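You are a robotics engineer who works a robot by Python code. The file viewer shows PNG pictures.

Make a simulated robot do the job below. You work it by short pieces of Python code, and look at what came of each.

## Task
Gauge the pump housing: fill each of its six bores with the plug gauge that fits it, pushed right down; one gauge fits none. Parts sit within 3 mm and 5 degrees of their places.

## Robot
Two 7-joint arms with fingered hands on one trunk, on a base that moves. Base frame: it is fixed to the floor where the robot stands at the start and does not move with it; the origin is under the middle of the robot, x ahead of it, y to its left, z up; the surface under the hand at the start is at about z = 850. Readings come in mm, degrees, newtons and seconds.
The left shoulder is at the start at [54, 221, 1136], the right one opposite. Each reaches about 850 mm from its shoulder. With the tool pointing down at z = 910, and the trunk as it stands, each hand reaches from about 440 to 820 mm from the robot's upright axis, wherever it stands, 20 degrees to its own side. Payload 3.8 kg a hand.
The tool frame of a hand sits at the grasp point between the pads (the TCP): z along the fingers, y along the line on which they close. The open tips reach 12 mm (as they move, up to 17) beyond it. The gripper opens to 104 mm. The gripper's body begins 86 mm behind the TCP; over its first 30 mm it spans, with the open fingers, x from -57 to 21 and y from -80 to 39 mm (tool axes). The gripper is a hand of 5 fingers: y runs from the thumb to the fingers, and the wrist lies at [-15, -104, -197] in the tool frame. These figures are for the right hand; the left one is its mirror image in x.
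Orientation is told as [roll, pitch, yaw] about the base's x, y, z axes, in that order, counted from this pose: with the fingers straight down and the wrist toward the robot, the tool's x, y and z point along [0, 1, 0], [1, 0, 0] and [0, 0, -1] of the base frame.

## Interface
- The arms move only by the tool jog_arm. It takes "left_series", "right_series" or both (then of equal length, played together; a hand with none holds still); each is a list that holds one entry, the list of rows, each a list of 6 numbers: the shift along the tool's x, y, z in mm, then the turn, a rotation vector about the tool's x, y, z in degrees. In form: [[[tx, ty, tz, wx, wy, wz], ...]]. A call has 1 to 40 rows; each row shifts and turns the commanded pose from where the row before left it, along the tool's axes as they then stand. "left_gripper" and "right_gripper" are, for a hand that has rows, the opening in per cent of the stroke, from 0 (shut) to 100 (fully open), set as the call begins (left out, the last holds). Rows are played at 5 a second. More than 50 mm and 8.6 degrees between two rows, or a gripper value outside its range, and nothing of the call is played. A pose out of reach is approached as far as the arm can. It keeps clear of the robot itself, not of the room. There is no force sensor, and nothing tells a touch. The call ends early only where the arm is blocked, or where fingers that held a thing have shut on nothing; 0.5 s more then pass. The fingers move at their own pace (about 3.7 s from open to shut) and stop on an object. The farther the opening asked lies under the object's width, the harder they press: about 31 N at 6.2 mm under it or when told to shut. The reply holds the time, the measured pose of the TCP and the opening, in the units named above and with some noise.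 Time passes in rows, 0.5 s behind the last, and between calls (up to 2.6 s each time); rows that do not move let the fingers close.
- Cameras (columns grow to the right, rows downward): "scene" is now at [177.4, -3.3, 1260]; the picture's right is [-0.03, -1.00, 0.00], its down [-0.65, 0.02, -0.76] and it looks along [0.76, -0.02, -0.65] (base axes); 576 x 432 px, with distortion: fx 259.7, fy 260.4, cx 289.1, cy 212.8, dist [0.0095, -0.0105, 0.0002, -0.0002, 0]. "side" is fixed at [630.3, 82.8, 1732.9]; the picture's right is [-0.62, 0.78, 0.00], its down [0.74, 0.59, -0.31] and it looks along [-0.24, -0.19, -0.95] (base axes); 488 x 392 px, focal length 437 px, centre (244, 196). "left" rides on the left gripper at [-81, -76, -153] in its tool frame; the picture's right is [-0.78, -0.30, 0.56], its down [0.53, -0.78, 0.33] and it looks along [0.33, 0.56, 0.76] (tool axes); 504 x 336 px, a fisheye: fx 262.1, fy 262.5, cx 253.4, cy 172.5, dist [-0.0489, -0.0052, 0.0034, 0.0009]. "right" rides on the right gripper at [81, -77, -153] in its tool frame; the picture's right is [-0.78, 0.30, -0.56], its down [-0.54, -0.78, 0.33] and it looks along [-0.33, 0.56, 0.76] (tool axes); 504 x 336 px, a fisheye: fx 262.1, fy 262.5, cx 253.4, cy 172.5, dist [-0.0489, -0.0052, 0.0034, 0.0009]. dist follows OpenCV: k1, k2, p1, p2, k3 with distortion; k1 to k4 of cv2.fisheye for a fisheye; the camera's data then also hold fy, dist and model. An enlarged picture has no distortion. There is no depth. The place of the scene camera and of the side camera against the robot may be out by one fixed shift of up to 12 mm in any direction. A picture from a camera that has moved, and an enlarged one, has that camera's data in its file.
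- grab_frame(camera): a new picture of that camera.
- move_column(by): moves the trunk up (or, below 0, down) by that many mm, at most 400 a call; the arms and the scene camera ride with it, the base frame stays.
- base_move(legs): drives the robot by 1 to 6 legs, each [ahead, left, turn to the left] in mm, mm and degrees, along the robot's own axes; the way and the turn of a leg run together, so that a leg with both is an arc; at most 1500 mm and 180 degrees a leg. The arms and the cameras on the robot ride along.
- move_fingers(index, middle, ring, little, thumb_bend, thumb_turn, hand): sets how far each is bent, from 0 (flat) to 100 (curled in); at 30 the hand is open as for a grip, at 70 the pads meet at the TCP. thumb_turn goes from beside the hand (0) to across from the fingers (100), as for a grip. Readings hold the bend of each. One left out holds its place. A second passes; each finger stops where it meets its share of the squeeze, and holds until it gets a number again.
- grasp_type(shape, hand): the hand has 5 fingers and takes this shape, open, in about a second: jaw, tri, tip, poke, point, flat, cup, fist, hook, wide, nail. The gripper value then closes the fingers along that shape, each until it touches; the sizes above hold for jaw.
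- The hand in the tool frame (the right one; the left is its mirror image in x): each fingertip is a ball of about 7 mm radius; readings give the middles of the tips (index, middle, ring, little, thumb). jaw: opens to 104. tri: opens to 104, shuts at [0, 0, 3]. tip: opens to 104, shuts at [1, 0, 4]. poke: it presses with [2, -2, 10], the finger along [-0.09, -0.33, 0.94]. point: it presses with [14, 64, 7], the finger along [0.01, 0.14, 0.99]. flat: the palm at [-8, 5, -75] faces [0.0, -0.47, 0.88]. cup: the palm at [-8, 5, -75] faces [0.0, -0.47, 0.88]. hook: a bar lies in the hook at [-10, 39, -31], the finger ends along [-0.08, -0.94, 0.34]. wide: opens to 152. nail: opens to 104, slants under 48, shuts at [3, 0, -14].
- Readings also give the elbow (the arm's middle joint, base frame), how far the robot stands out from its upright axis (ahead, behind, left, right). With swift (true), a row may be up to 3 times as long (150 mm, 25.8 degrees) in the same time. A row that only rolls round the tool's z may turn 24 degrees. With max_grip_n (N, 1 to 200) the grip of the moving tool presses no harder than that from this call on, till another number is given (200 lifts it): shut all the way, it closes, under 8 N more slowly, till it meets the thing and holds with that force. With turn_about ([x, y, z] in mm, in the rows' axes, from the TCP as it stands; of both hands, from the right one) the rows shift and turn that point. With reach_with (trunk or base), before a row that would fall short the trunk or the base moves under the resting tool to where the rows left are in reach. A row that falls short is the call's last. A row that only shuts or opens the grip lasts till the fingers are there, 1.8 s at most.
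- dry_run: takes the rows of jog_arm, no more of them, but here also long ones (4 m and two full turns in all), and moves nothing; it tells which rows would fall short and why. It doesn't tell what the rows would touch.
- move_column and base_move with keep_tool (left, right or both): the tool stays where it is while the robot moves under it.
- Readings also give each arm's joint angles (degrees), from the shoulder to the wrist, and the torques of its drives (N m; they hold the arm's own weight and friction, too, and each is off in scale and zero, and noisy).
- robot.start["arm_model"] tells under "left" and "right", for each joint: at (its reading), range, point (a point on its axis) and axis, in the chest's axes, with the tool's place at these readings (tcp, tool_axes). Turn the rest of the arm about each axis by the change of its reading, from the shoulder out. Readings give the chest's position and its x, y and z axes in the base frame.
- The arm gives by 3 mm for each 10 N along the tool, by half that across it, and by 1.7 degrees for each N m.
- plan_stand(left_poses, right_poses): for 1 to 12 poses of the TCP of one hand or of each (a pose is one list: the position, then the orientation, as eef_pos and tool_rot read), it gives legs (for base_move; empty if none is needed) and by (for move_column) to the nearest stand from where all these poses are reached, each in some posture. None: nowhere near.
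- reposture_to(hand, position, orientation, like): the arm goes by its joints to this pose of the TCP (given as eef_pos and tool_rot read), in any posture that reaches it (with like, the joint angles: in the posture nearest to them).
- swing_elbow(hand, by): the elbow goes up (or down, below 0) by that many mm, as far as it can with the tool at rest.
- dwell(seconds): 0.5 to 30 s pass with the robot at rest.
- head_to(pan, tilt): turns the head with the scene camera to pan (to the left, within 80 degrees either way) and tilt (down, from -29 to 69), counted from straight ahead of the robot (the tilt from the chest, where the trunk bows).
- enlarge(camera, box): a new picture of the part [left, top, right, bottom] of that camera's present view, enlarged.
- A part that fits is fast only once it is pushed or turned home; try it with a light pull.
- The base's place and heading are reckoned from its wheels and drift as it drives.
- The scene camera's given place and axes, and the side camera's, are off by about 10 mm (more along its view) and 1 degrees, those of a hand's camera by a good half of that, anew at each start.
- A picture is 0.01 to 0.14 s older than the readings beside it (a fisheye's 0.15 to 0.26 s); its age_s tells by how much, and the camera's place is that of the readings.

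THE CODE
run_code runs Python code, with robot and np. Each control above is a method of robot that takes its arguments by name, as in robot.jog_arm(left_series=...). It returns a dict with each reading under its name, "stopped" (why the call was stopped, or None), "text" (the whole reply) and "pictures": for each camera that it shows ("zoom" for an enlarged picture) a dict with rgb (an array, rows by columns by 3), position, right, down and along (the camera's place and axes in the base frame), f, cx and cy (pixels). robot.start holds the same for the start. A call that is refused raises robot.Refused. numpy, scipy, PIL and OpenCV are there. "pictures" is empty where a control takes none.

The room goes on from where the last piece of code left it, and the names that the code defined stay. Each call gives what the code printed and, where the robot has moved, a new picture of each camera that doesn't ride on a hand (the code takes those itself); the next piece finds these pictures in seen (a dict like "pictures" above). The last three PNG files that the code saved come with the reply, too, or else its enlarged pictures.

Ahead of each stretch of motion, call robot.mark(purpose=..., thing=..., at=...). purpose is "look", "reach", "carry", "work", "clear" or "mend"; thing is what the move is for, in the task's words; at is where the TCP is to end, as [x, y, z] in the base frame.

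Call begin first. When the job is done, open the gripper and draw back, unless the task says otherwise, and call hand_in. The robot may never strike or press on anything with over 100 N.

Request:
begin()

```text
The code runs in /workdir/runs/start0.
clock: 0.0
left_eef_pos: [447.8, 153.1, 1124.6]
left_tool_rot: [0.0, -0.1, 0.0]
left_gripper_width: 103.9
left_shape: jaw
left_bend: [30.0, 30.0, 30.0, 30.0, 30.0, 97.0]
left_fingertips: [[-6.0, 58.0, 3.3], [11.5, 59.3, 4.1], [27.9, 59.6, 0.0], [42.6, 57.3, -19.2], [-0.6, -58.4, 1.5]]
left_joint angles: [86.6, 44.3, -40.6, 123.4, 66.0, -115.2, 58.7]
left_joint torques: [9.49, 1.12, 6.56, 0.32, -0.46, 0.35, -0.08]
left_elbow: [276.5, 411.4, 1112.1]
right_eef_pos: [567.2, -205.5, 1155.9]
right_tool_rot: [0.0, 0.1, 0.0]
right_gripper_width: 103.9
right_shape: jaw
right_bend: [30.0, 30.0, 30.0, 30.0, 30.0, 97.0]
right_fingertips: [[5.7, 57.3, 2.8], [-10.6, 59.3, 3.6], [-28.9, 58.5, -0.4], [-43.1, 57.1, -19.2], [0.9, -58.8, 2.8]]
right_joint angles: [96.3, 42.5, -48.8, 94.9, -117.5, 103.0, -141.2]
right_joint torques: [9.94, 0.27, 8.17, 0.72, -0.33, -0.59, -0.08]
right_elbow: [282.4, -399.1, 1145.9]
trunk travel left (down, up): [-215.0, 242.0]
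robot x, y, heading: [1.6, 2.5, 0.2]
stands out: [643.0, 328.0, 488.0, 482.0]
chest position: [14.4, 0.6, 1142.8]
chest axes: [[0.9881, 0.0, -0.1536], [0.0, 1.0, 0.0], [0.1536, 0.0, 0.9881]]
head pan, tilt: [-1.7, 32.0]
at 0 s; pictures: scene, side
```

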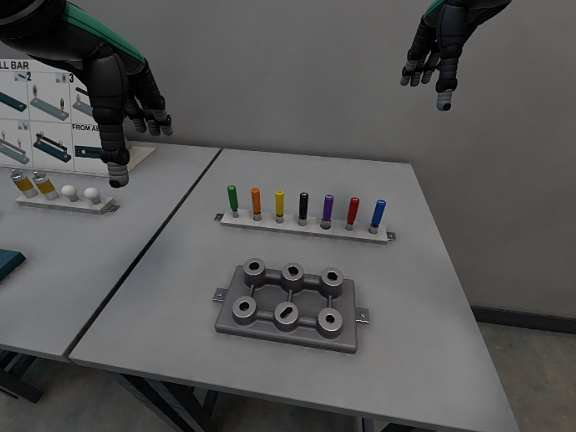

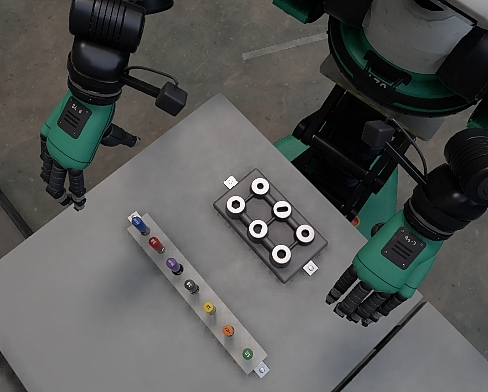

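```python
from PIL import Image
import json
print(robot.start.keys())
for k,v in robot.start['pictures'].items():
    print(k,{a:b for a,b in v.items() if a!='rgb'})
def save(p,name,s=1):
    im=Image.fromarray(p['rgb'] if isinstance(p,dict) else p)
    if s!=1: im=im.resize((int(im.width*s),int(im.height*s)),Image.LANCZOS)
    im.save(name)
def zoom(cam,box):
    r=robot.enlarge(camera=cam,box=list(box)); return r['pictures']['zoom']
z1=zoom('scene',[205,240,375,365]); save(z1,'z1.png')
z2=zoom('scene',[205,165,405,255]); save(z2,'z2.png')
z3=zoom('side',[205,160,335,290]); save(z3,'z3.png')
for z in (z1,z2,z3): print(z['rgb'].shape,{a:b for a,b in z.items() if a!='rgb'})
print(robot.start['arm_model'])
```

```text
dict_keys(['stopped', 'text', 'clock', 'left_eef_pos', 'left_tool_rot', 'left_gripper_width', 'left_shape', 'left_bend', 'left_fingertips', 'left_joint angles', 'left_joint torques', 'left_elbow', 'right_eef_pos', 'right_tool_rot', 'right_gripper_width', 'right_shape', 'right_bend', 'right_fingertips', 'right_joint angles', 'right_joint torques', 'right_elbow', 'trunk travel left (down, up)', 'robot x, y, heading', 'stands out', 'chest position', 'chest axes', 'head pan, tilt', 'pictures', 'arm_model'])
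scene {'position': array([ 177.4,   -3.3, 1260. ]), 'right': array([-0.0288, -0.9996,  0.0045]), 'down': array([-0.6537,  0.0154, -0.7566]), 'along': array([ 0.7562, -0.0247, -0.6539]), 'f': 259.7, 'cx': 289.1, 'cy': 212.8, 'fy': 260.4, 'dist': array([ 0.0095, -0.0105,  0.0002, -0.0002,  0.    ]), 'model': 'radial', 'age_s': 0.122}
right {'position': array([ 490.8, -125.4, 1309.1]), 'right': array([ 0.2964, -0.776 ,  0.5568]), 'down': array([-0.7773, -0.5347, -0.3315]), 'along': array([ 0.5549, -0.3346, -0.7617]), 'f': 262.1, 'cx': 253.4, 'cy': 172.5, 'fy': 262.5, 'dist': array([-0.0489, -0.0052,  0.0034,  0.0009]), 'model': 'fisheye', 'age_s': 0.219}
left {'position': array([ 370.8,   72. , 1276.3]), 'right': array([-0.2964, -0.7759, -0.5569]), 'down': array([-0.7775,  0.5347, -0.331 ]), 'along': array([ 0.5546,  0.3349, -0.7617]), 'f': 262.1, 'cx': 253.4, 'cy': 172.5, 'fy': 262.5, 'dist': array([-0.0489, -0.0052,  0.0034,  0.0009]), 'model': 'fisheye', 'age_s': 0.218}
side {'position': array([ 630.3,   82.8, 1732.9]), 'right': array([-0.6239,  0.7815,  0.    ]), 'down': array([ 0.7426,  0.5929, -0.3114]), 'along': array([-0.2433, -0.1943, -0.9503]), 'f': 436.7, 'cx': 244.0, 'cy': 196.0, 'age_s': 0.112}
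(435, 576, 3) {'position': array([ 177.4,   -3.3, 1260. ]), 'right': array([-0.0288, -0.9996,  0.0045]), 'down': array([-0.6537,  0.0154, -0.7566]), 'along': array([ 0.7562, -0.0247, -0.6539]), 'f': 880.9, 'cx': 284.9, 'cy': -85.2, 'age_s': 0.122}
(435, 576, 3) {'position': array([ 177.4,   -3.3, 1260. ]), 'right': array([-0.0288, -0.9996,  0.0045]), 'down': array([-0.6537,  0.0154, -0.7566]), 'along': array([ 0.7562, -0.0247, -0.6539]), 'f': 748.6, 'cx': 242.1, 'cy': 225.6, 'age_s': 0.122}
(392, 488, 3) {'position': array([ 630.3,   82.8, 1732.9]), 'right': array([-0.6239,  0.7815,  0.    ]), 'down': array([ 0.7426,  0.5929, -0.3114]), 'along': array([-0.2433, -0.1943, -0.9503]), 'f': 1316.8, 'cx': 165.6, 'cy': 108.6, 'age_s': 0.112}
{'left': {'at': [86.62, 44.33, -40.59, 123.43, 66.01, -115.17, 58.7], 'range': [[-66.0, 170.0], [-23.0, 147.0], [-147.0, 147.0], [2.0, 144.0], [-164.0, 164.0], [-115.0, 115.0], [-172.0, 172.0]], 'point': [[39.6, 152.1, 0.2], [39.6, 221.1, 0.2], [102.2, 282.3, -3.5], [262.9, 411.4, 9.6], [291.0, 339.9, 87.0], [296.1, 167.4, 228.3], [335.5, 167.4, 190.0]], 'axis': [[0.0, -1.0, 0.0], [0.0586, 0.0, 0.9983], [-0.7141, -0.6988, 0.0419], [0.4916, -0.5432, -0.6806], [-0.0225, 0.7734, -0.6335], [-0.5954, -0.5194, -0.6129], [-0.7173, 0.0, 0.6968]], 'slides': [False, False, False, False, False, False, False], 'tcp': [429.5, 152.4, 49.4], 'tool_axes': [[0.0001, 1.0, 0.0001], [0.9881, -0.0001, 0.1535], [0.1535, 0.0, -0.9881]]}, 'right': {'at': [96.3, 42.54, -48.81, 94.93, -117.55, 102.96, -141.23], 'range': [[-66.0, 170.0], [-23.0, 147.0], [-147.0, 147.0], [2.0, 144.0], [-164.0, 164.0], [-115.0, 115.0], [-172.0, 172.0]], 'point': [[39.6, -152.1, 0.2], [39.6, -221.1, 0.2], [103.8, -280.3, 7.3], [266.3, -402.1, 44.9], [327.7, -356.6, 122.7], [410.0, -220.4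, 279.0], [449.4, -220.4, 240.6]], 'axis': [[0.0, -1.0, 0.0], [0.11, 0.0, -0.9939], [0.7323, -0.6761, 0.081], [-0.5253, -0.4853, 0.699], [0.3688, 0.6105, 0.701], [-0.4369, 0.7795, -0.4489], [0.7169, 0.0003, -0.6972]], 'slides': [False, False, False, False, False, False, False], 'tcp': [543.3, -205.4, 100.0], 'tool_axes': [[-0.0004, 1.0, 0.0], [0.9882, 0.0004, 0.1529], [0.1529, 0.0, -0.9882]]}}
at 0 s; pictures: z1.png, z2.png, z3.png
```

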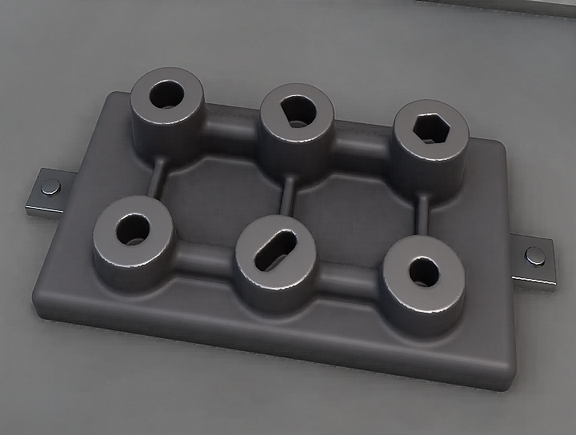

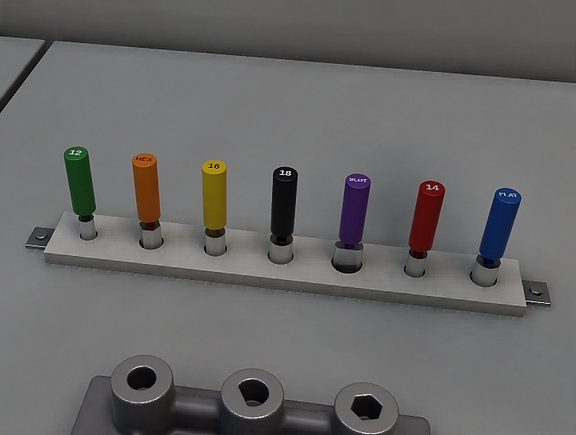

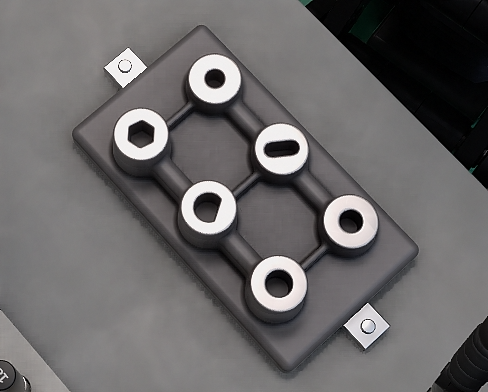

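```python
za=zoom('scene',[215,175,295,235]); save(za,'z1.png',2)
zb=zoom('scene',[315,185,395,245]); save(zb,'z2.png',2)
zc=zoom('side',[115,200,205,290]); save(zc,'z3.png',2)
```

```text
at 0 s; pictures: z1.png, z2.png, z3.png
```

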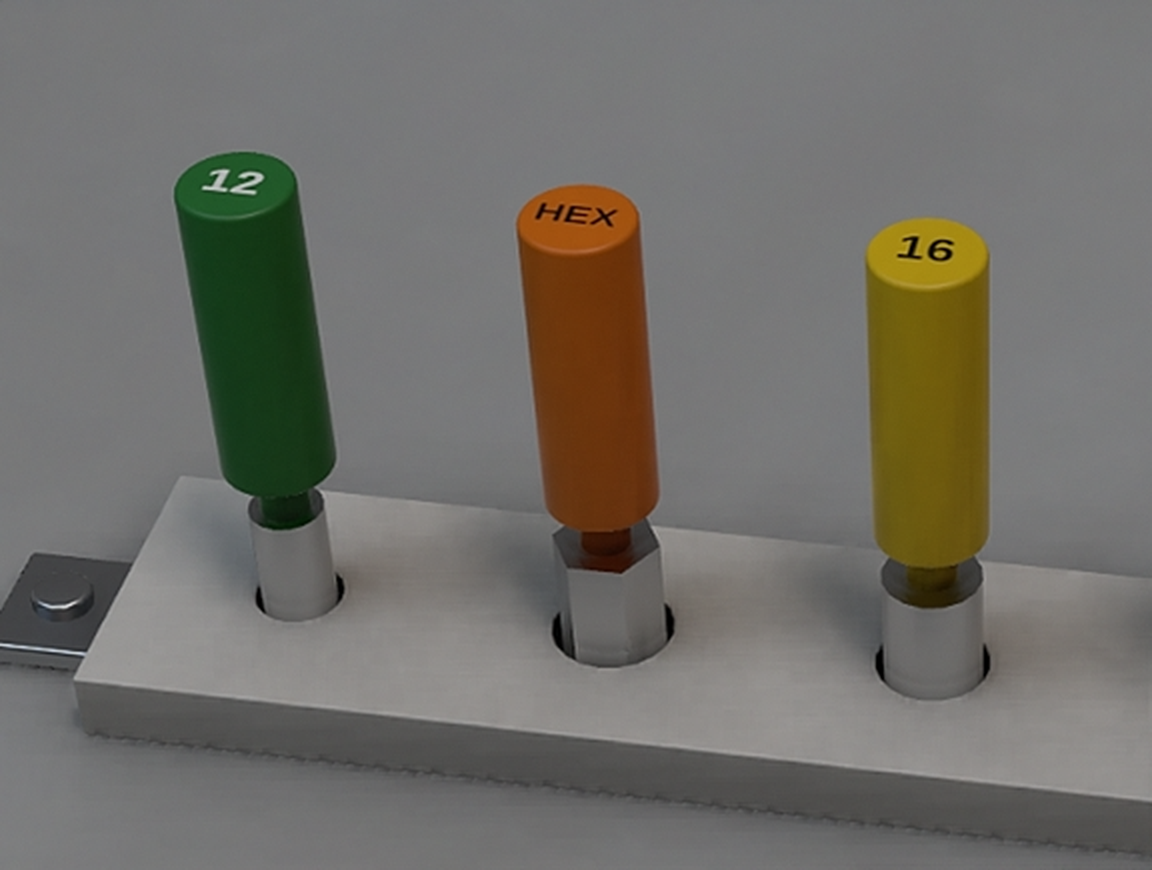

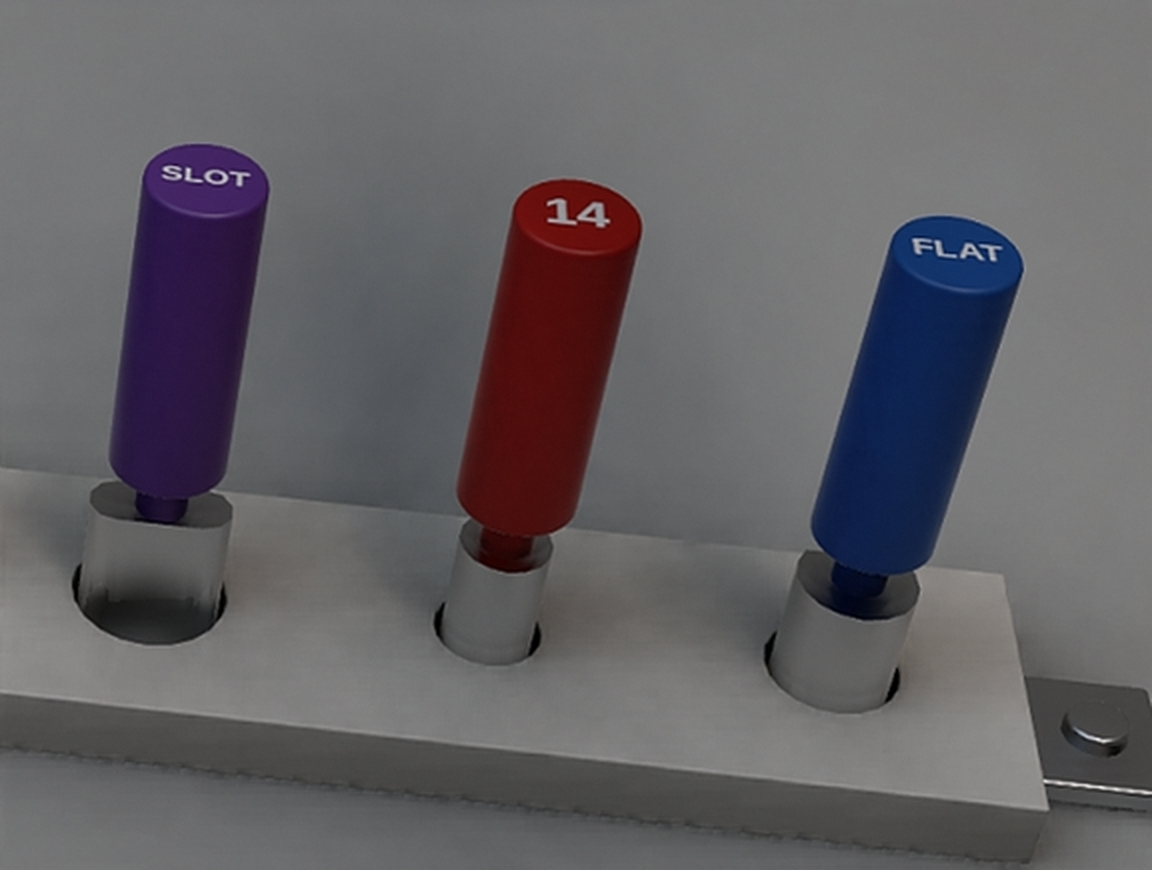

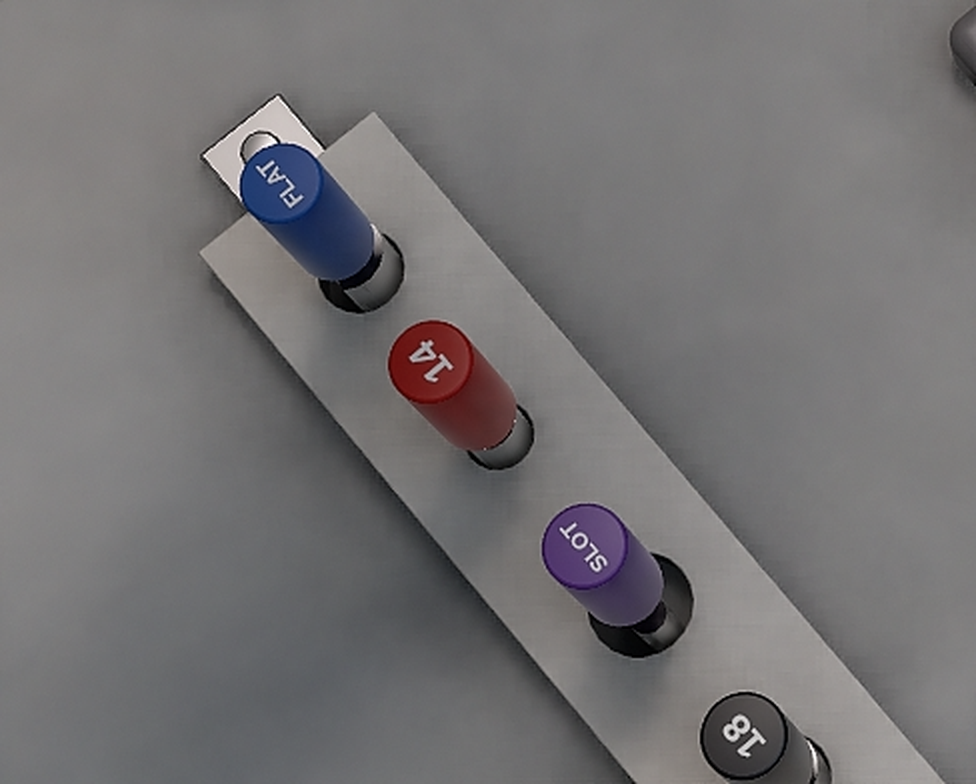

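```python
L0=robot.grab_frame(camera='left')['pictures']['left']; R0=robot.grab_frame(camera='right')['pictures']['right']
save(L0,'z1.png',2); save(R0,'z2.png',2)
zd=zoom('side',[180,280,290,392]); save(zd,'z3.png',2)
```

```text
at 0 s; pictures: z1.png, z2.png, z3.png
```

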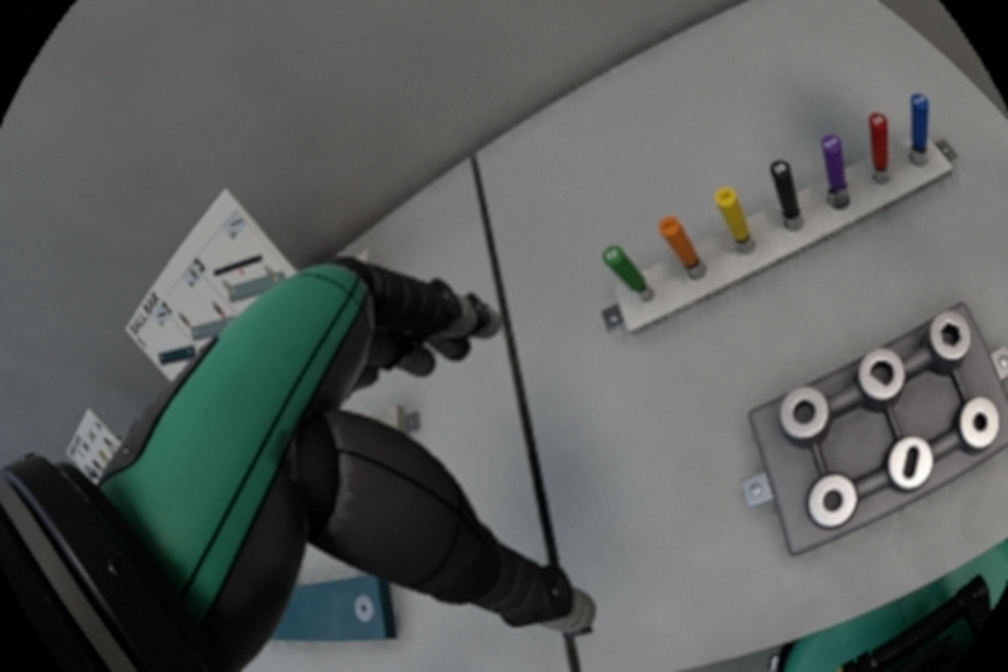

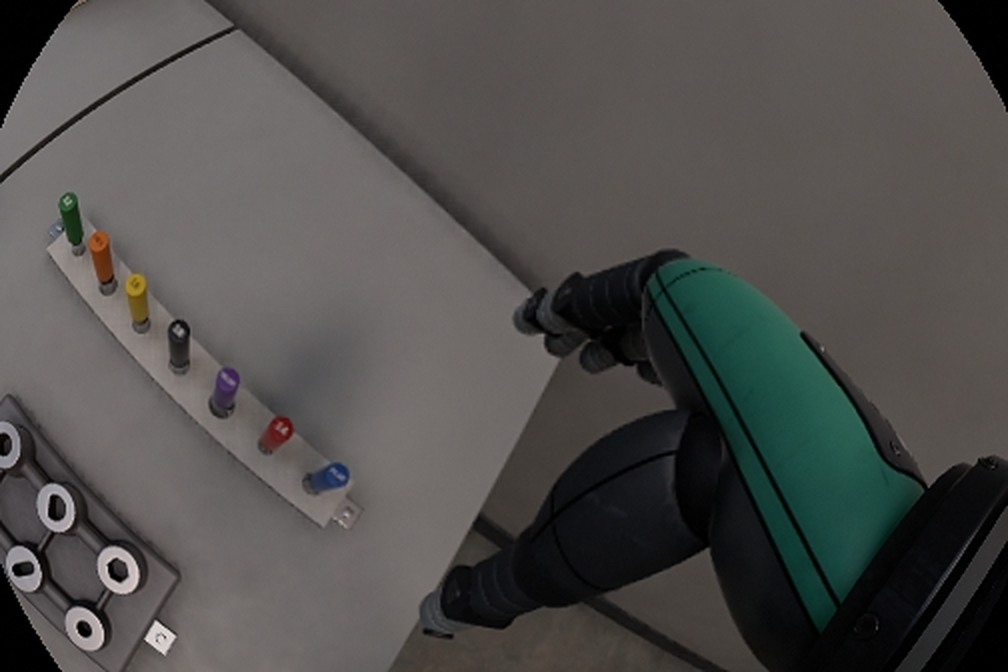

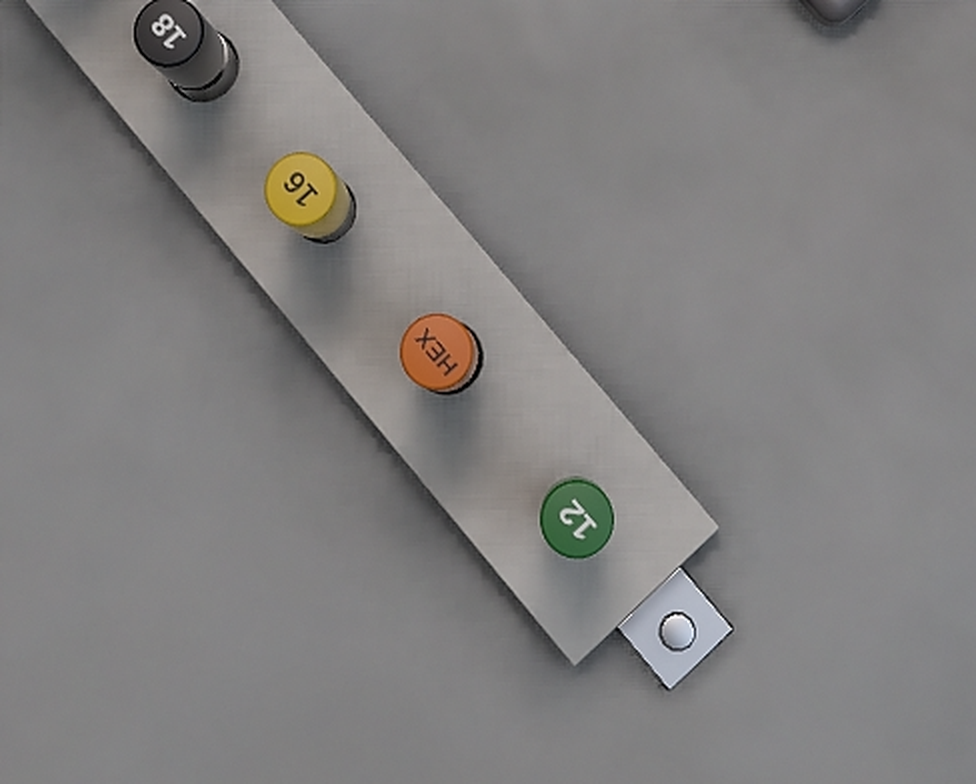

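```python
def info(z): print(z['rgb'].shape,{a:b for a,b in z.items() if a!='rgb'})
zl=zoom('left',[370,145,504,280]); save(zl,'z1.png',2); info(zl); info(L0)
zr=zoom('right',[0,200,110,336]); save(zr,'z2.png',2); info(zr); info(R0)
zr2=zoom('right',[90,170,190,270]); save(zr2,'z3.png',2); info(zr2)
```

```text
(504, 504, 3) {'position': array([ 370.8,   72. , 1276.3]), 'right': array([-0.2964, -0.7759, -0.5569]), 'down': array([-0.7775,  0.5347, -0.331 ]), 'along': array([ 0.5546,  0.3349, -0.7617]), 'f': 374.1, 'cx': -181.5, 'cy': 137.8, 'age_s': 0.218}
(336, 504, 3) {'position': array([ 370.8,   72. , 1276.3]), 'right': array([-0.2964, -0.7759, -0.5569]), 'down': array([-0.7775,  0.5347, -0.331 ]), 'along': array([ 0.5546,  0.3349, -0.7617]), 'f': 262.1, 'cx': 253.4, 'cy': 172.5, 'fy': 262.5, 'dist': array([-0.0489, -0.0052,  0.0034,  0.0009]), 'model': 'fisheye', 'age_s': 0.218}
(504, 504, 3) {'position': array([ 490.8, -125.4, 1309.1]), 'right': array([ 0.2964, -0.776 ,  0.5568]), 'down': array([-0.7773, -0.5347, -0.3315]), 'along': array([ 0.5549, -0.3346, -0.7617]), 'f': 248.9, 'cx': 533.6, 'cy': -30.0, 'age_s': 0.219}
(336, 504, 3) {'position': array([ 490.8, -125.4, 1309.1]), 'right': array([ 0.2964, -0.776 ,  0.5568]), 'down': array([-0.7773, -0.5347, -0.3315]), 'along': array([ 0.5549, -0.3346, -0.7617]), 'f': 262.1, 'cx': 253.4, 'cy': 172.5, 'fy': 262.5, 'dist': array([-0.0489, -0.0052,  0.0034,  0.0009]), 'model': 'fisheye', 'age_s': 0.219}
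(504, 504, 3) {'position': array([ 490.8, -125.4, 1309.1]), 'right': array([ 0.2964, -0.776 ,  0.5568]), 'down': array([-0.7773, -0.5347, -0.3315]), 'along': array([ 0.5549, -0.3346, -0.7617]), 'f': 920.4, 'cx': 731.4, 'cy': 39.1, 'age_s': 0.219}
at 0 s; pictures: z1.png, z2.png, z3.png
```

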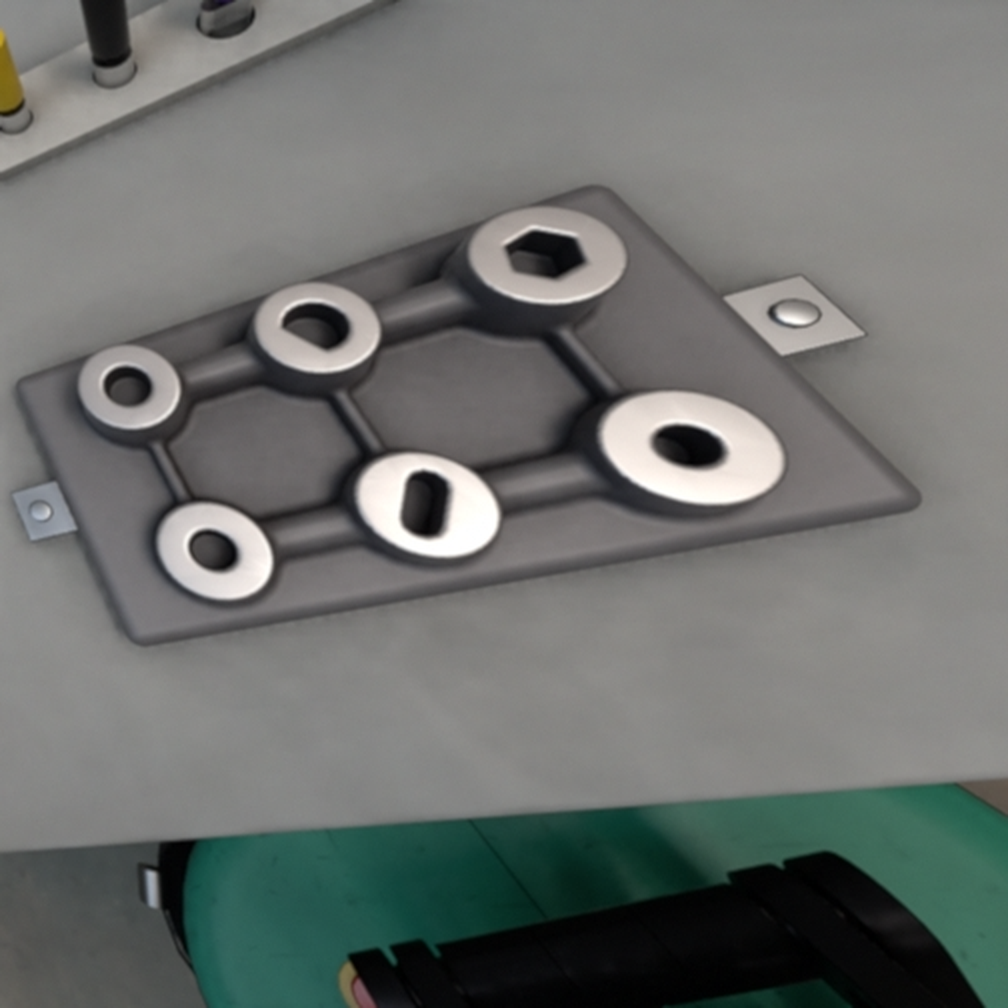

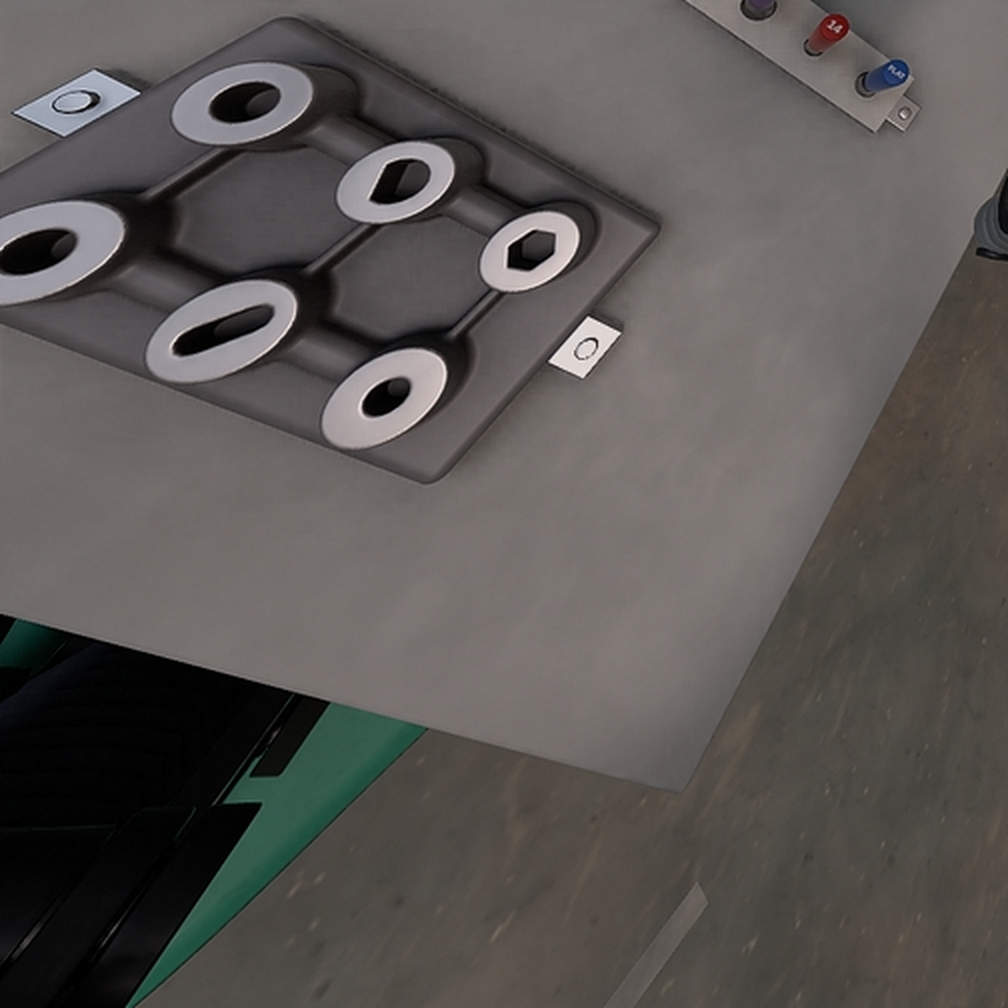

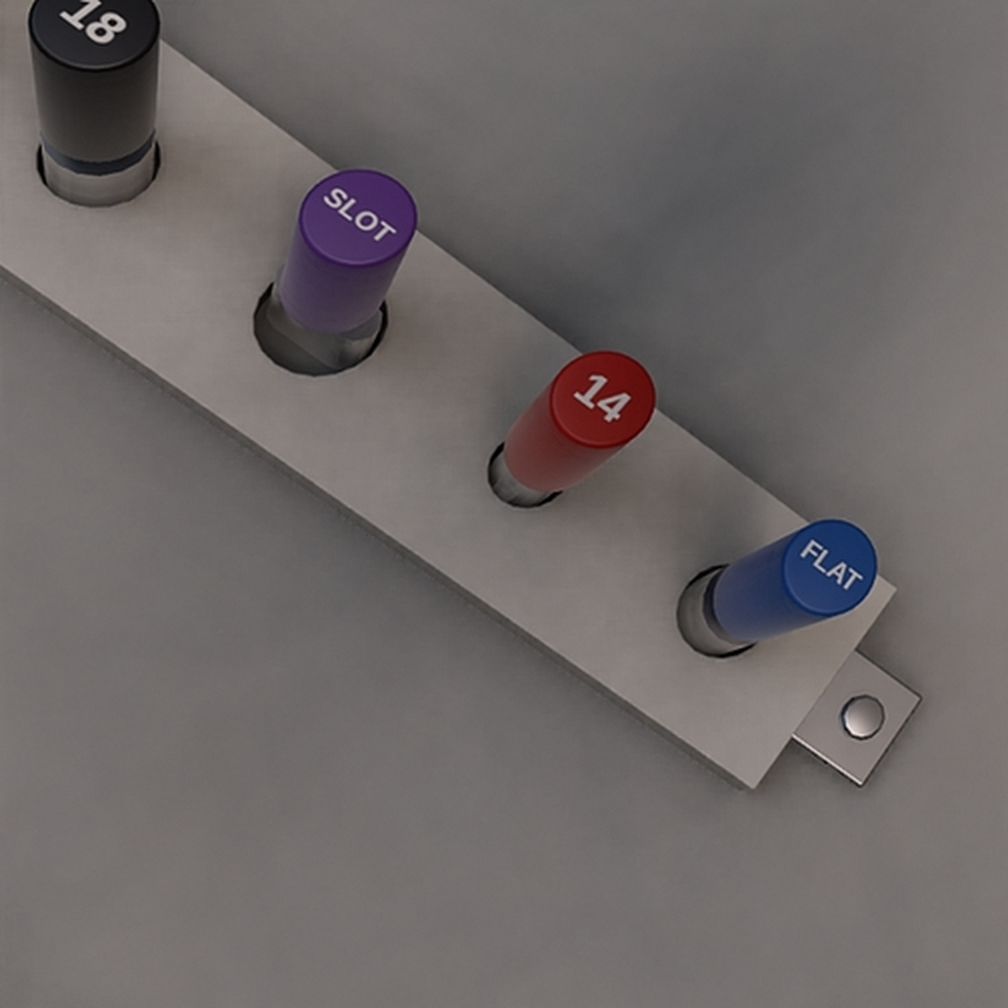

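```python
import cv2
from scipy.optimize import least_squares
from scipy.spatial.transform import Rotation as Rot
from scipy import ndimage as ndi
np.set_printoptions(precision=2,suppress=True,linewidth=160)
def camR(p):
    M=np.array([p['right'],p['down'],p['along']],float).T
    u,s,vt=np.linalg.svd(M); return u@vt
def norm_xy(p,uv):
    uv=np.atleast_2d(np.array(uv,float))
    if 'dist' in p:
        K=np.array([[p['f'],0,p['cx']],[0,p['fy'],p['cy']],[0,0,1]])
        if p['model']=='fisheye': return cv2.fisheye.undistortPoints(uv[None],K,np.array(p['dist'],float))[0]
        return cv2.undistortPoints(uv[:,None],K,np.array(p['dist'],float))[:,0]
    return (uv-[p['cx'],p['cy']])/p['f']
def rays(p,uv):
    xy=norm_xy(p,uv); d=np.c_[xy,np.ones(len(xy))]@camR(p).T
    return d/np.linalg.norm(d,axis=1)[:,None]
def proj(p,X):
    X=np.atleast_2d(np.array(X,float)); c=(X-p['position'])@camR(p)
    if 'dist' in p:
        K=np.array([[p['f'],0,p['cx']],[0,p['fy'],p['cy']],[0,0,1]])
        if p['model']=='fisheye': return cv2.fisheye.projectPoints(c[None].copy(),np.zeros(3),np.zeros(3),K,np.array(p['dist'],float))[0][0]
        return cv2.projectPoints(c,np.zeros(3),np.zeros(3),K,np.array(p['dist'],float))[0][:,0]
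    return c[:,:2]/c[:,2:]*p['f']+[p['cx'],p['cy']]
def tri(obs):
    A=np.zeros((3,3));b=np.zeros(3);L=[]
    for p,uv in obs:
        d=rays(p,uv)[0];M=np.eye(3)-np.outer(d,d);A+=M;b+=M@p['position'];L.append((M,p['position']))
    X=np.linalg.solve(A,b); return X,[round(float(np.linalg.norm(M@(X-o))),1) for M,o in L]
def onz(p,uv,z):
    d=rays(p,uv); t=(z-p['position'][2])/d[:,2]; return p['position']+d*t[:,None]
h=lambda u,v:((u+.5)/2-.5,(v+.5)/2-.5)
Bobs={'FL':[(z1,(167,94)),(z3,(278,283)),(zl,h(128,386)),(zr,h(245,101))],
'FLAT':[(z1,(297,112)),(z3,(207,208)),(zl,h(315,327)),(zr,h(397,181))],
'HEX':[(z1,(431,129)),(z3,(141,134)),(zl,h(545,254)),(zr,h(531,250))],
'NL':[(z1,(133,229)),(z3,(351,221)),(zl,h(213,550)),(zr,h(38,252))],
'SLOT':[(z1,(276,250)),(z3,(281,149)),(zl,h(426,503)),(zr,h(224,329))],
'NR':[(z1,(424,272)),(z3,(215,79)),(zl,h(689,445)),(zr,h(386,397))]}
Gobs={'12':[(z2,(76,152)),(zd,h(577,519)),(L0,h(613,254)),(R0,h(68,201))],
'HEX':[(z2,(145,159)),(zd,h(437,351)),(L0,h(669,225)),(R0,h(99,240))],
'16':[(z2,(214,166)),(zd,h(300,188)),(L0,h(726,195)),(R0,h(136,283))],
'18':[(z2,(285,173)),(zd,h(169,32)),(L0,h(780,167)),(R0,h(179,329))],
'SLOT':[(z2,(358,180)),(zc,h(584,546)),(L0,h(831,142)),(zr2,h(358,216))],
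'14':[(z2,(432,187)),(zc,h(430,361)),(L0,h(878,119)),(zr2,h(603,398))],
'FLAT':[(z2,(508,195)),(zc,h(281,182)),(L0,h(919,100)),(zr2,h(830,567))]}
B0={};G0={}
for k,o in Bobs.items(): B0[k],e=tri(o);print(k,B0[k],e,tri(o[:2]),tri(o[2:]))
for k,o in Gobs.items(): G0[k],e=tri(o);print(k,G0[k],e,tri(o[:2]),tri(o[2:]))
```

```text
FL [454.    44.74 903.41] [1.4, 10.7, 5.9, 7.3] (array([461.98,  44.4 , 893.94]), [3.2, 3.2]) (array([448.19,  43.9 , 915.73]), [2.2, 2.2])
FLAT [443.03 -20.63 902.1 ] [2.2, 11.1, 5.7, 7.6] (array([451.2 , -22.11, 890.9 ]), [3.1, 3.1]) (array([437.57, -19.82, 915.77]), [1.7, 1.7])
HEX [431.7  -86.04 902.44] [3.0, 10.1, 6.0, 6.8] (array([439.07, -88.38, 890.77]), [2.6, 2.6]) (array([427.22, -83.79, 916.62]), [1.7, 1.7])
NL [388.5   55.62 890.28] [2.3, 10.6, 6.2, 5.9] (array([395.52,  56.57, 879.29]), [3.3, 3.3]) (array([384.37,  53.96, 900.64]), [1.8, 1.8])
SLOT [377.66  -9.47 890.25] [2.8, 10.9, 6.4, 6.1] (array([384.5 , -10.01, 876.81]), [3.2, 3.2]) (array([374.23,  -9.68, 902.38]), [2.0, 2.0])
NR [366.44 -74.59 889.94] [3.4, 10.4, 6.4, 5.9] (array([372.71, -76.65, 875.19]), [2.6, 2.6]) (array([363.77, -73.39, 902.82]), [1.9, 1.9])
12 [637.22 106.7  937.36] [1.3, 9.1, 4.0, 9.5] (array([645.12, 105.12, 931.92]), [2.1, 2.1]) (array([624.97, 104.4 , 951.11]), [2.4, 2.4])
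HEX [628.71  54.95 936.7 ] [1.2, 8.6, 3.7, 9.2] (array([636.17,  52.85, 931.02]), [1.9, 1.9]) (array([617.15,  54.44, 950.73]), [2.2, 2.2])
16 [620.12   2.93 936.57] [1.1, 8.3, 4.3, 9.0] (array([627.29,   0.81, 930.31]), [2.4, 2.4]) (array([608.42,   3.56, 952.54]), [2.1, 2.1])
18 [611.7  -48.74 936.26] [1.7, 7.9, 4.7, 8.8] (array([618.56, -51.26, 929.49]), [2.2, 2.2]) (array([600.16, -46.23, 953.72]), [1.8, 1.8])
SLOT [ 602.78 -101.27  935.38] [1.7, 7.8, 4.7, 8.4] (array([ 609.71, -103.98,  928.86]), [2.2, 2.2]) (array([591.41, -96.77, 953.22]), [0.8, 0.8])
14 [ 593.92 -153.64  935.32] [2.6, 7.3, 5.7, 7.9] (array([ 600.65, -156.42,  928.53]), [2.2, 2.2]) (array([ 582.69, -147.01,  954.48]), [0.7, 0.7])
FLAT [ 585.32 -206.18  934.07] [2.9, 6.7, 5.7, 7.4] (array([ 591.54, -209.25,  927.39]), [2.1, 2.1]) (array([ 574.73, -197.09,  953.63]), [0.4, 0.4])
at 0 s; pictures: none, as the robot has not moved
```

```python
def frame(cam): return robot.grab_frame(camera=cam)['pictures'][cam]
S0=frame('scene'); D0=frame('side')
FULL={'scene':S0,'side':D0,'left':L0,'right':R0}
def zoom_at(cam,full,X,w,hh=None):
    u,v=proj(full,X)[0]; H,W=full['rgb'].shape[:2]
    hh=hh or (w*H/W if cam in('scene','side') else w)
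    l=np.clip(u-w/2,0,W-w); t=np.clip(v-hh/2,0,H-hh)
    return zoom(cam,[int(round(l)),int(round(t)),int(round(l+w)),int(round(t+hh))])
def rect(p,C,half=25,res=0.125):
    n=int(2*half/res); a=(np.arange(n)-(n-1)/2)*res
    # picture: up = +x, left = +y
    X=np.stack([C[0]-a[:,None]+0*a[None],C[1]-a[None]+0*a[:,None],np.full((n,n),C[2])],-1).reshape(-1,3)
    uv=proj(p,X).reshape(n,n,2).astype(np.float32)
    return cv2.remap(p['rgb'],uv[...,0],uv[...,1],cv2.INTER_CUBIC)
ZB={}
rows=[]
for ci,cam in enumerate(['scene','side']):
    row=[]
    for k in Bobs:
        p,uv=Bobs[k][ci]; C=onz(p,uv,B0[k][2])[0]
        z=zoom_at(cam,FULL[cam],C,60 if cam=='scene' else 50); ZB[cam,k]=(z,C); row.append(rect(z,C,22,0.125))
    rows.append(np.vstack([np.hstack(row[:3]),np.hstack(row[3:])]))
save(rows[0],'z1.png');save(rows[1],'z2.png'); save(ZB['scene','FLAT'][0],'z3.png',2)
```

```text
at 0 s; pictures: z1.png, z2.png, z3.png
```

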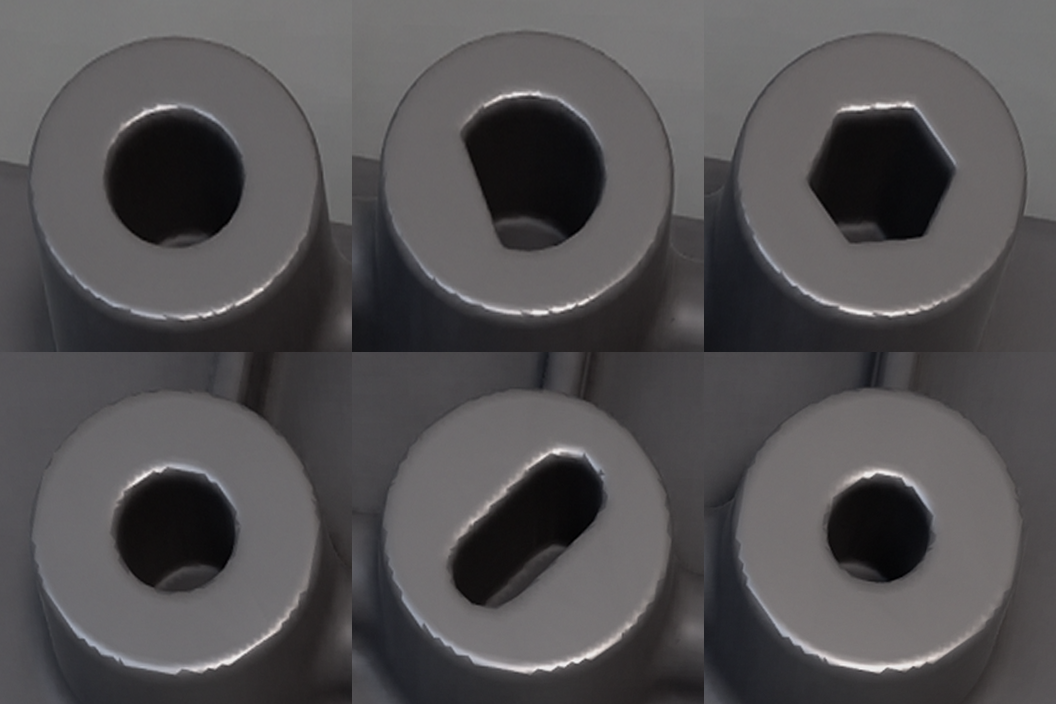

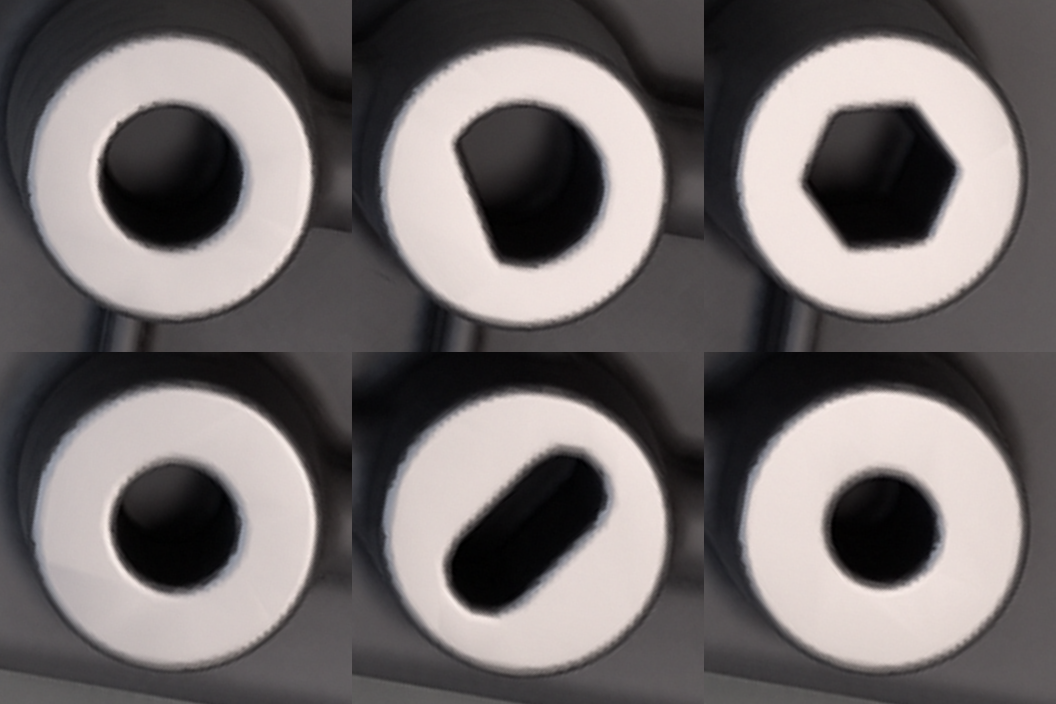

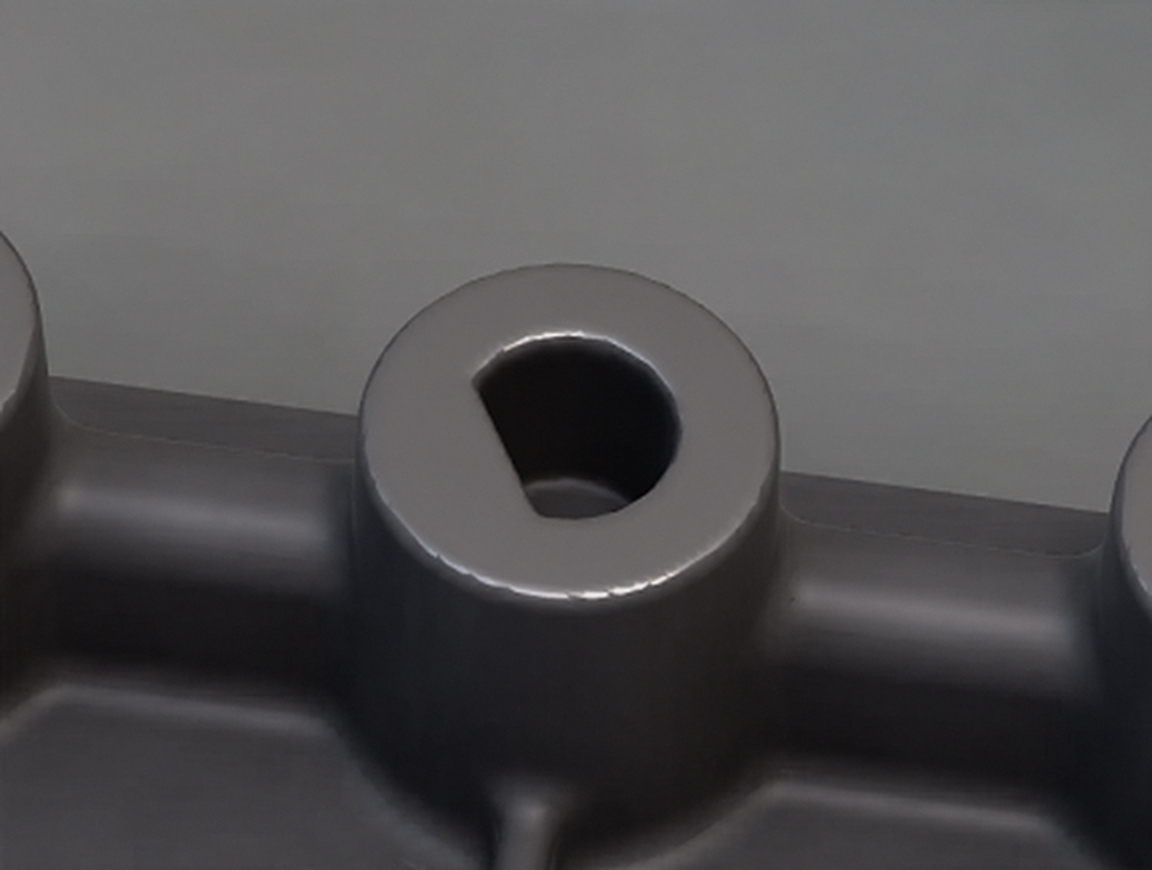

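```python
CAMS=['scene','side','left','right']
def corr(p,c):
    # c: shift (mm) and turn (deg) in the camera's own axes
    R=camR(p); q=dict(p); q['position']=np.array(p['position'])+R@c[:3]
    R2=R@Rot.from_rotvec(np.radians(c[3:6])).as_matrix()
    q['right'],q['down'],q['along']=R2[:,0],R2[:,1],R2[:,2]; return q
BK=list(Bobs);GK=list(Gobs)
def unpack(x):
    C={c:x[6*i:6*i+6] for i,c in enumerate(CAMS)}; P=x[24:].reshape(-1,3)
    return C,dict(zip(BK,P[:6])),dict(zip(GK,P[6:]))
def res(x):
    C,B,G=unpack(x);r=[]
    for O,P in((Bobs,B),(Gobs,G)):
        for k,o in O.items():
            for c,(p,uv) in zip(CAMS,o):
                q=corr(p,C[c]); d=rays(q,uv)[0]; r+=list(np.cross(d,P[k]-q['position'])/0.5)
    for c in CAMS:
        s=1 if c in('scene','side') else .5
        r+=list(C[c][:3]/(8*s))+list(C[c][3:]/(.7*s))
    gz=np.array([G[k][2] for k in GK]); r+=list((gz-gz.mean())/.1)
    for ks in(BK[:3],BK[3:]):
        bz=np.array([B[k][2] for k in ks]); r+=list((bz-bz.mean())/.1)
    return np.array(r)
x0=np.r_[np.zeros(24),np.array([B0[k] for k in BK]+[G0[k] for k in GK]).ravel()]
s=least_squares(res,x0); C,B,G=unpack(s.x); print(s.cost)
for c in C: print(c,C[c])
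for k in B: print(k,B[k])
for k in G: print(k,G[k])
print([np.linalg.norm(G[a]-G[b]) for a,b in zip(GK,GK[1:])])
print([np.linalg.norm((B[a]-B[b])[:2]) for a,b in [('FL','FLAT'),('FLAT','HEX'),('NL','SLOT'),('SLOT','NR'),('FL','NL'),('FLAT','SLOT'),('HEX','NR')]])
ZG={};rows=[]
for cam in CAMS:
    row=[]
    for k in GK:
        z=zoom_at(cam,corr(FULL[cam],C[cam]),G[k]-[0,0,30],80 if cam=='scene' else 60); ZG[cam,k]=z
        row.append(rect(corr(z,C[cam]),G[k],12,0.125))
    rows.append(np.hstack(row))
save(np.vstack(rows),'z1.png')
rows=[]
for cam in CAMS:
    row=[]
    for k in BK:
        z=zoom_at(cam,corr(FULL[cam],C[cam]),B[k],80 if cam=='scene' else 50); ZB[cam,k]=z
        row.append(rect(corr(z,C[cam]),B[k],22,0.2))
    rows.append(np.hstack(row))
save(np.vstack(rows),'z2.png')
```

```text
20.084053970458402
scene [ 0.28  3.14 -6.85  1.01 -0.12 -0.85]
side [ 8.8  -5.88  7.64  0.25  0.22 -0.33]
left [-1.4  -1.48  0.2   0.17 -0.36  0.47]
right [ 1.39 -1.84  2.19 -0.26 -0.2  -0.16]
FL [450.05  45.3  912.22]
FLAT [439.32 -19.06 912.2 ]
HEX [428.37 -83.4  912.22]
NL [385.44  56.09 897.55]
SLOT [374.91  -8.27 897.55]
NR [363.98 -72.62 897.55]
12 [627.73 105.45 950.38]
HEX [619.29  54.9  950.37]
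16 [610.99   4.24 950.38]
18 [602.8  -46.01 950.39]
SLOT [593.93 -96.9  950.38]
14 [ 585.42 -147.65  950.4 ]
FLAT [ 576.76 -198.07  950.38]
[np.float64(51.24800736941077), np.float64(51.33435651733787), np.float64(50.915699119141806), np.float64(51.65758541943895), np.float64(51.46225979518543), np.float64(51.160176551074024)]
[np.float64(65.2564688765391), np.float64(65.2590759798007), np.float64(65.21749981133728), np.float64(65.27122130813243), np.float64(65.50638298774984), np.float64(65.30700854741013), np.float64(65.28009392490978)]
at 0 s; pictures: z1.png, z2.png
```

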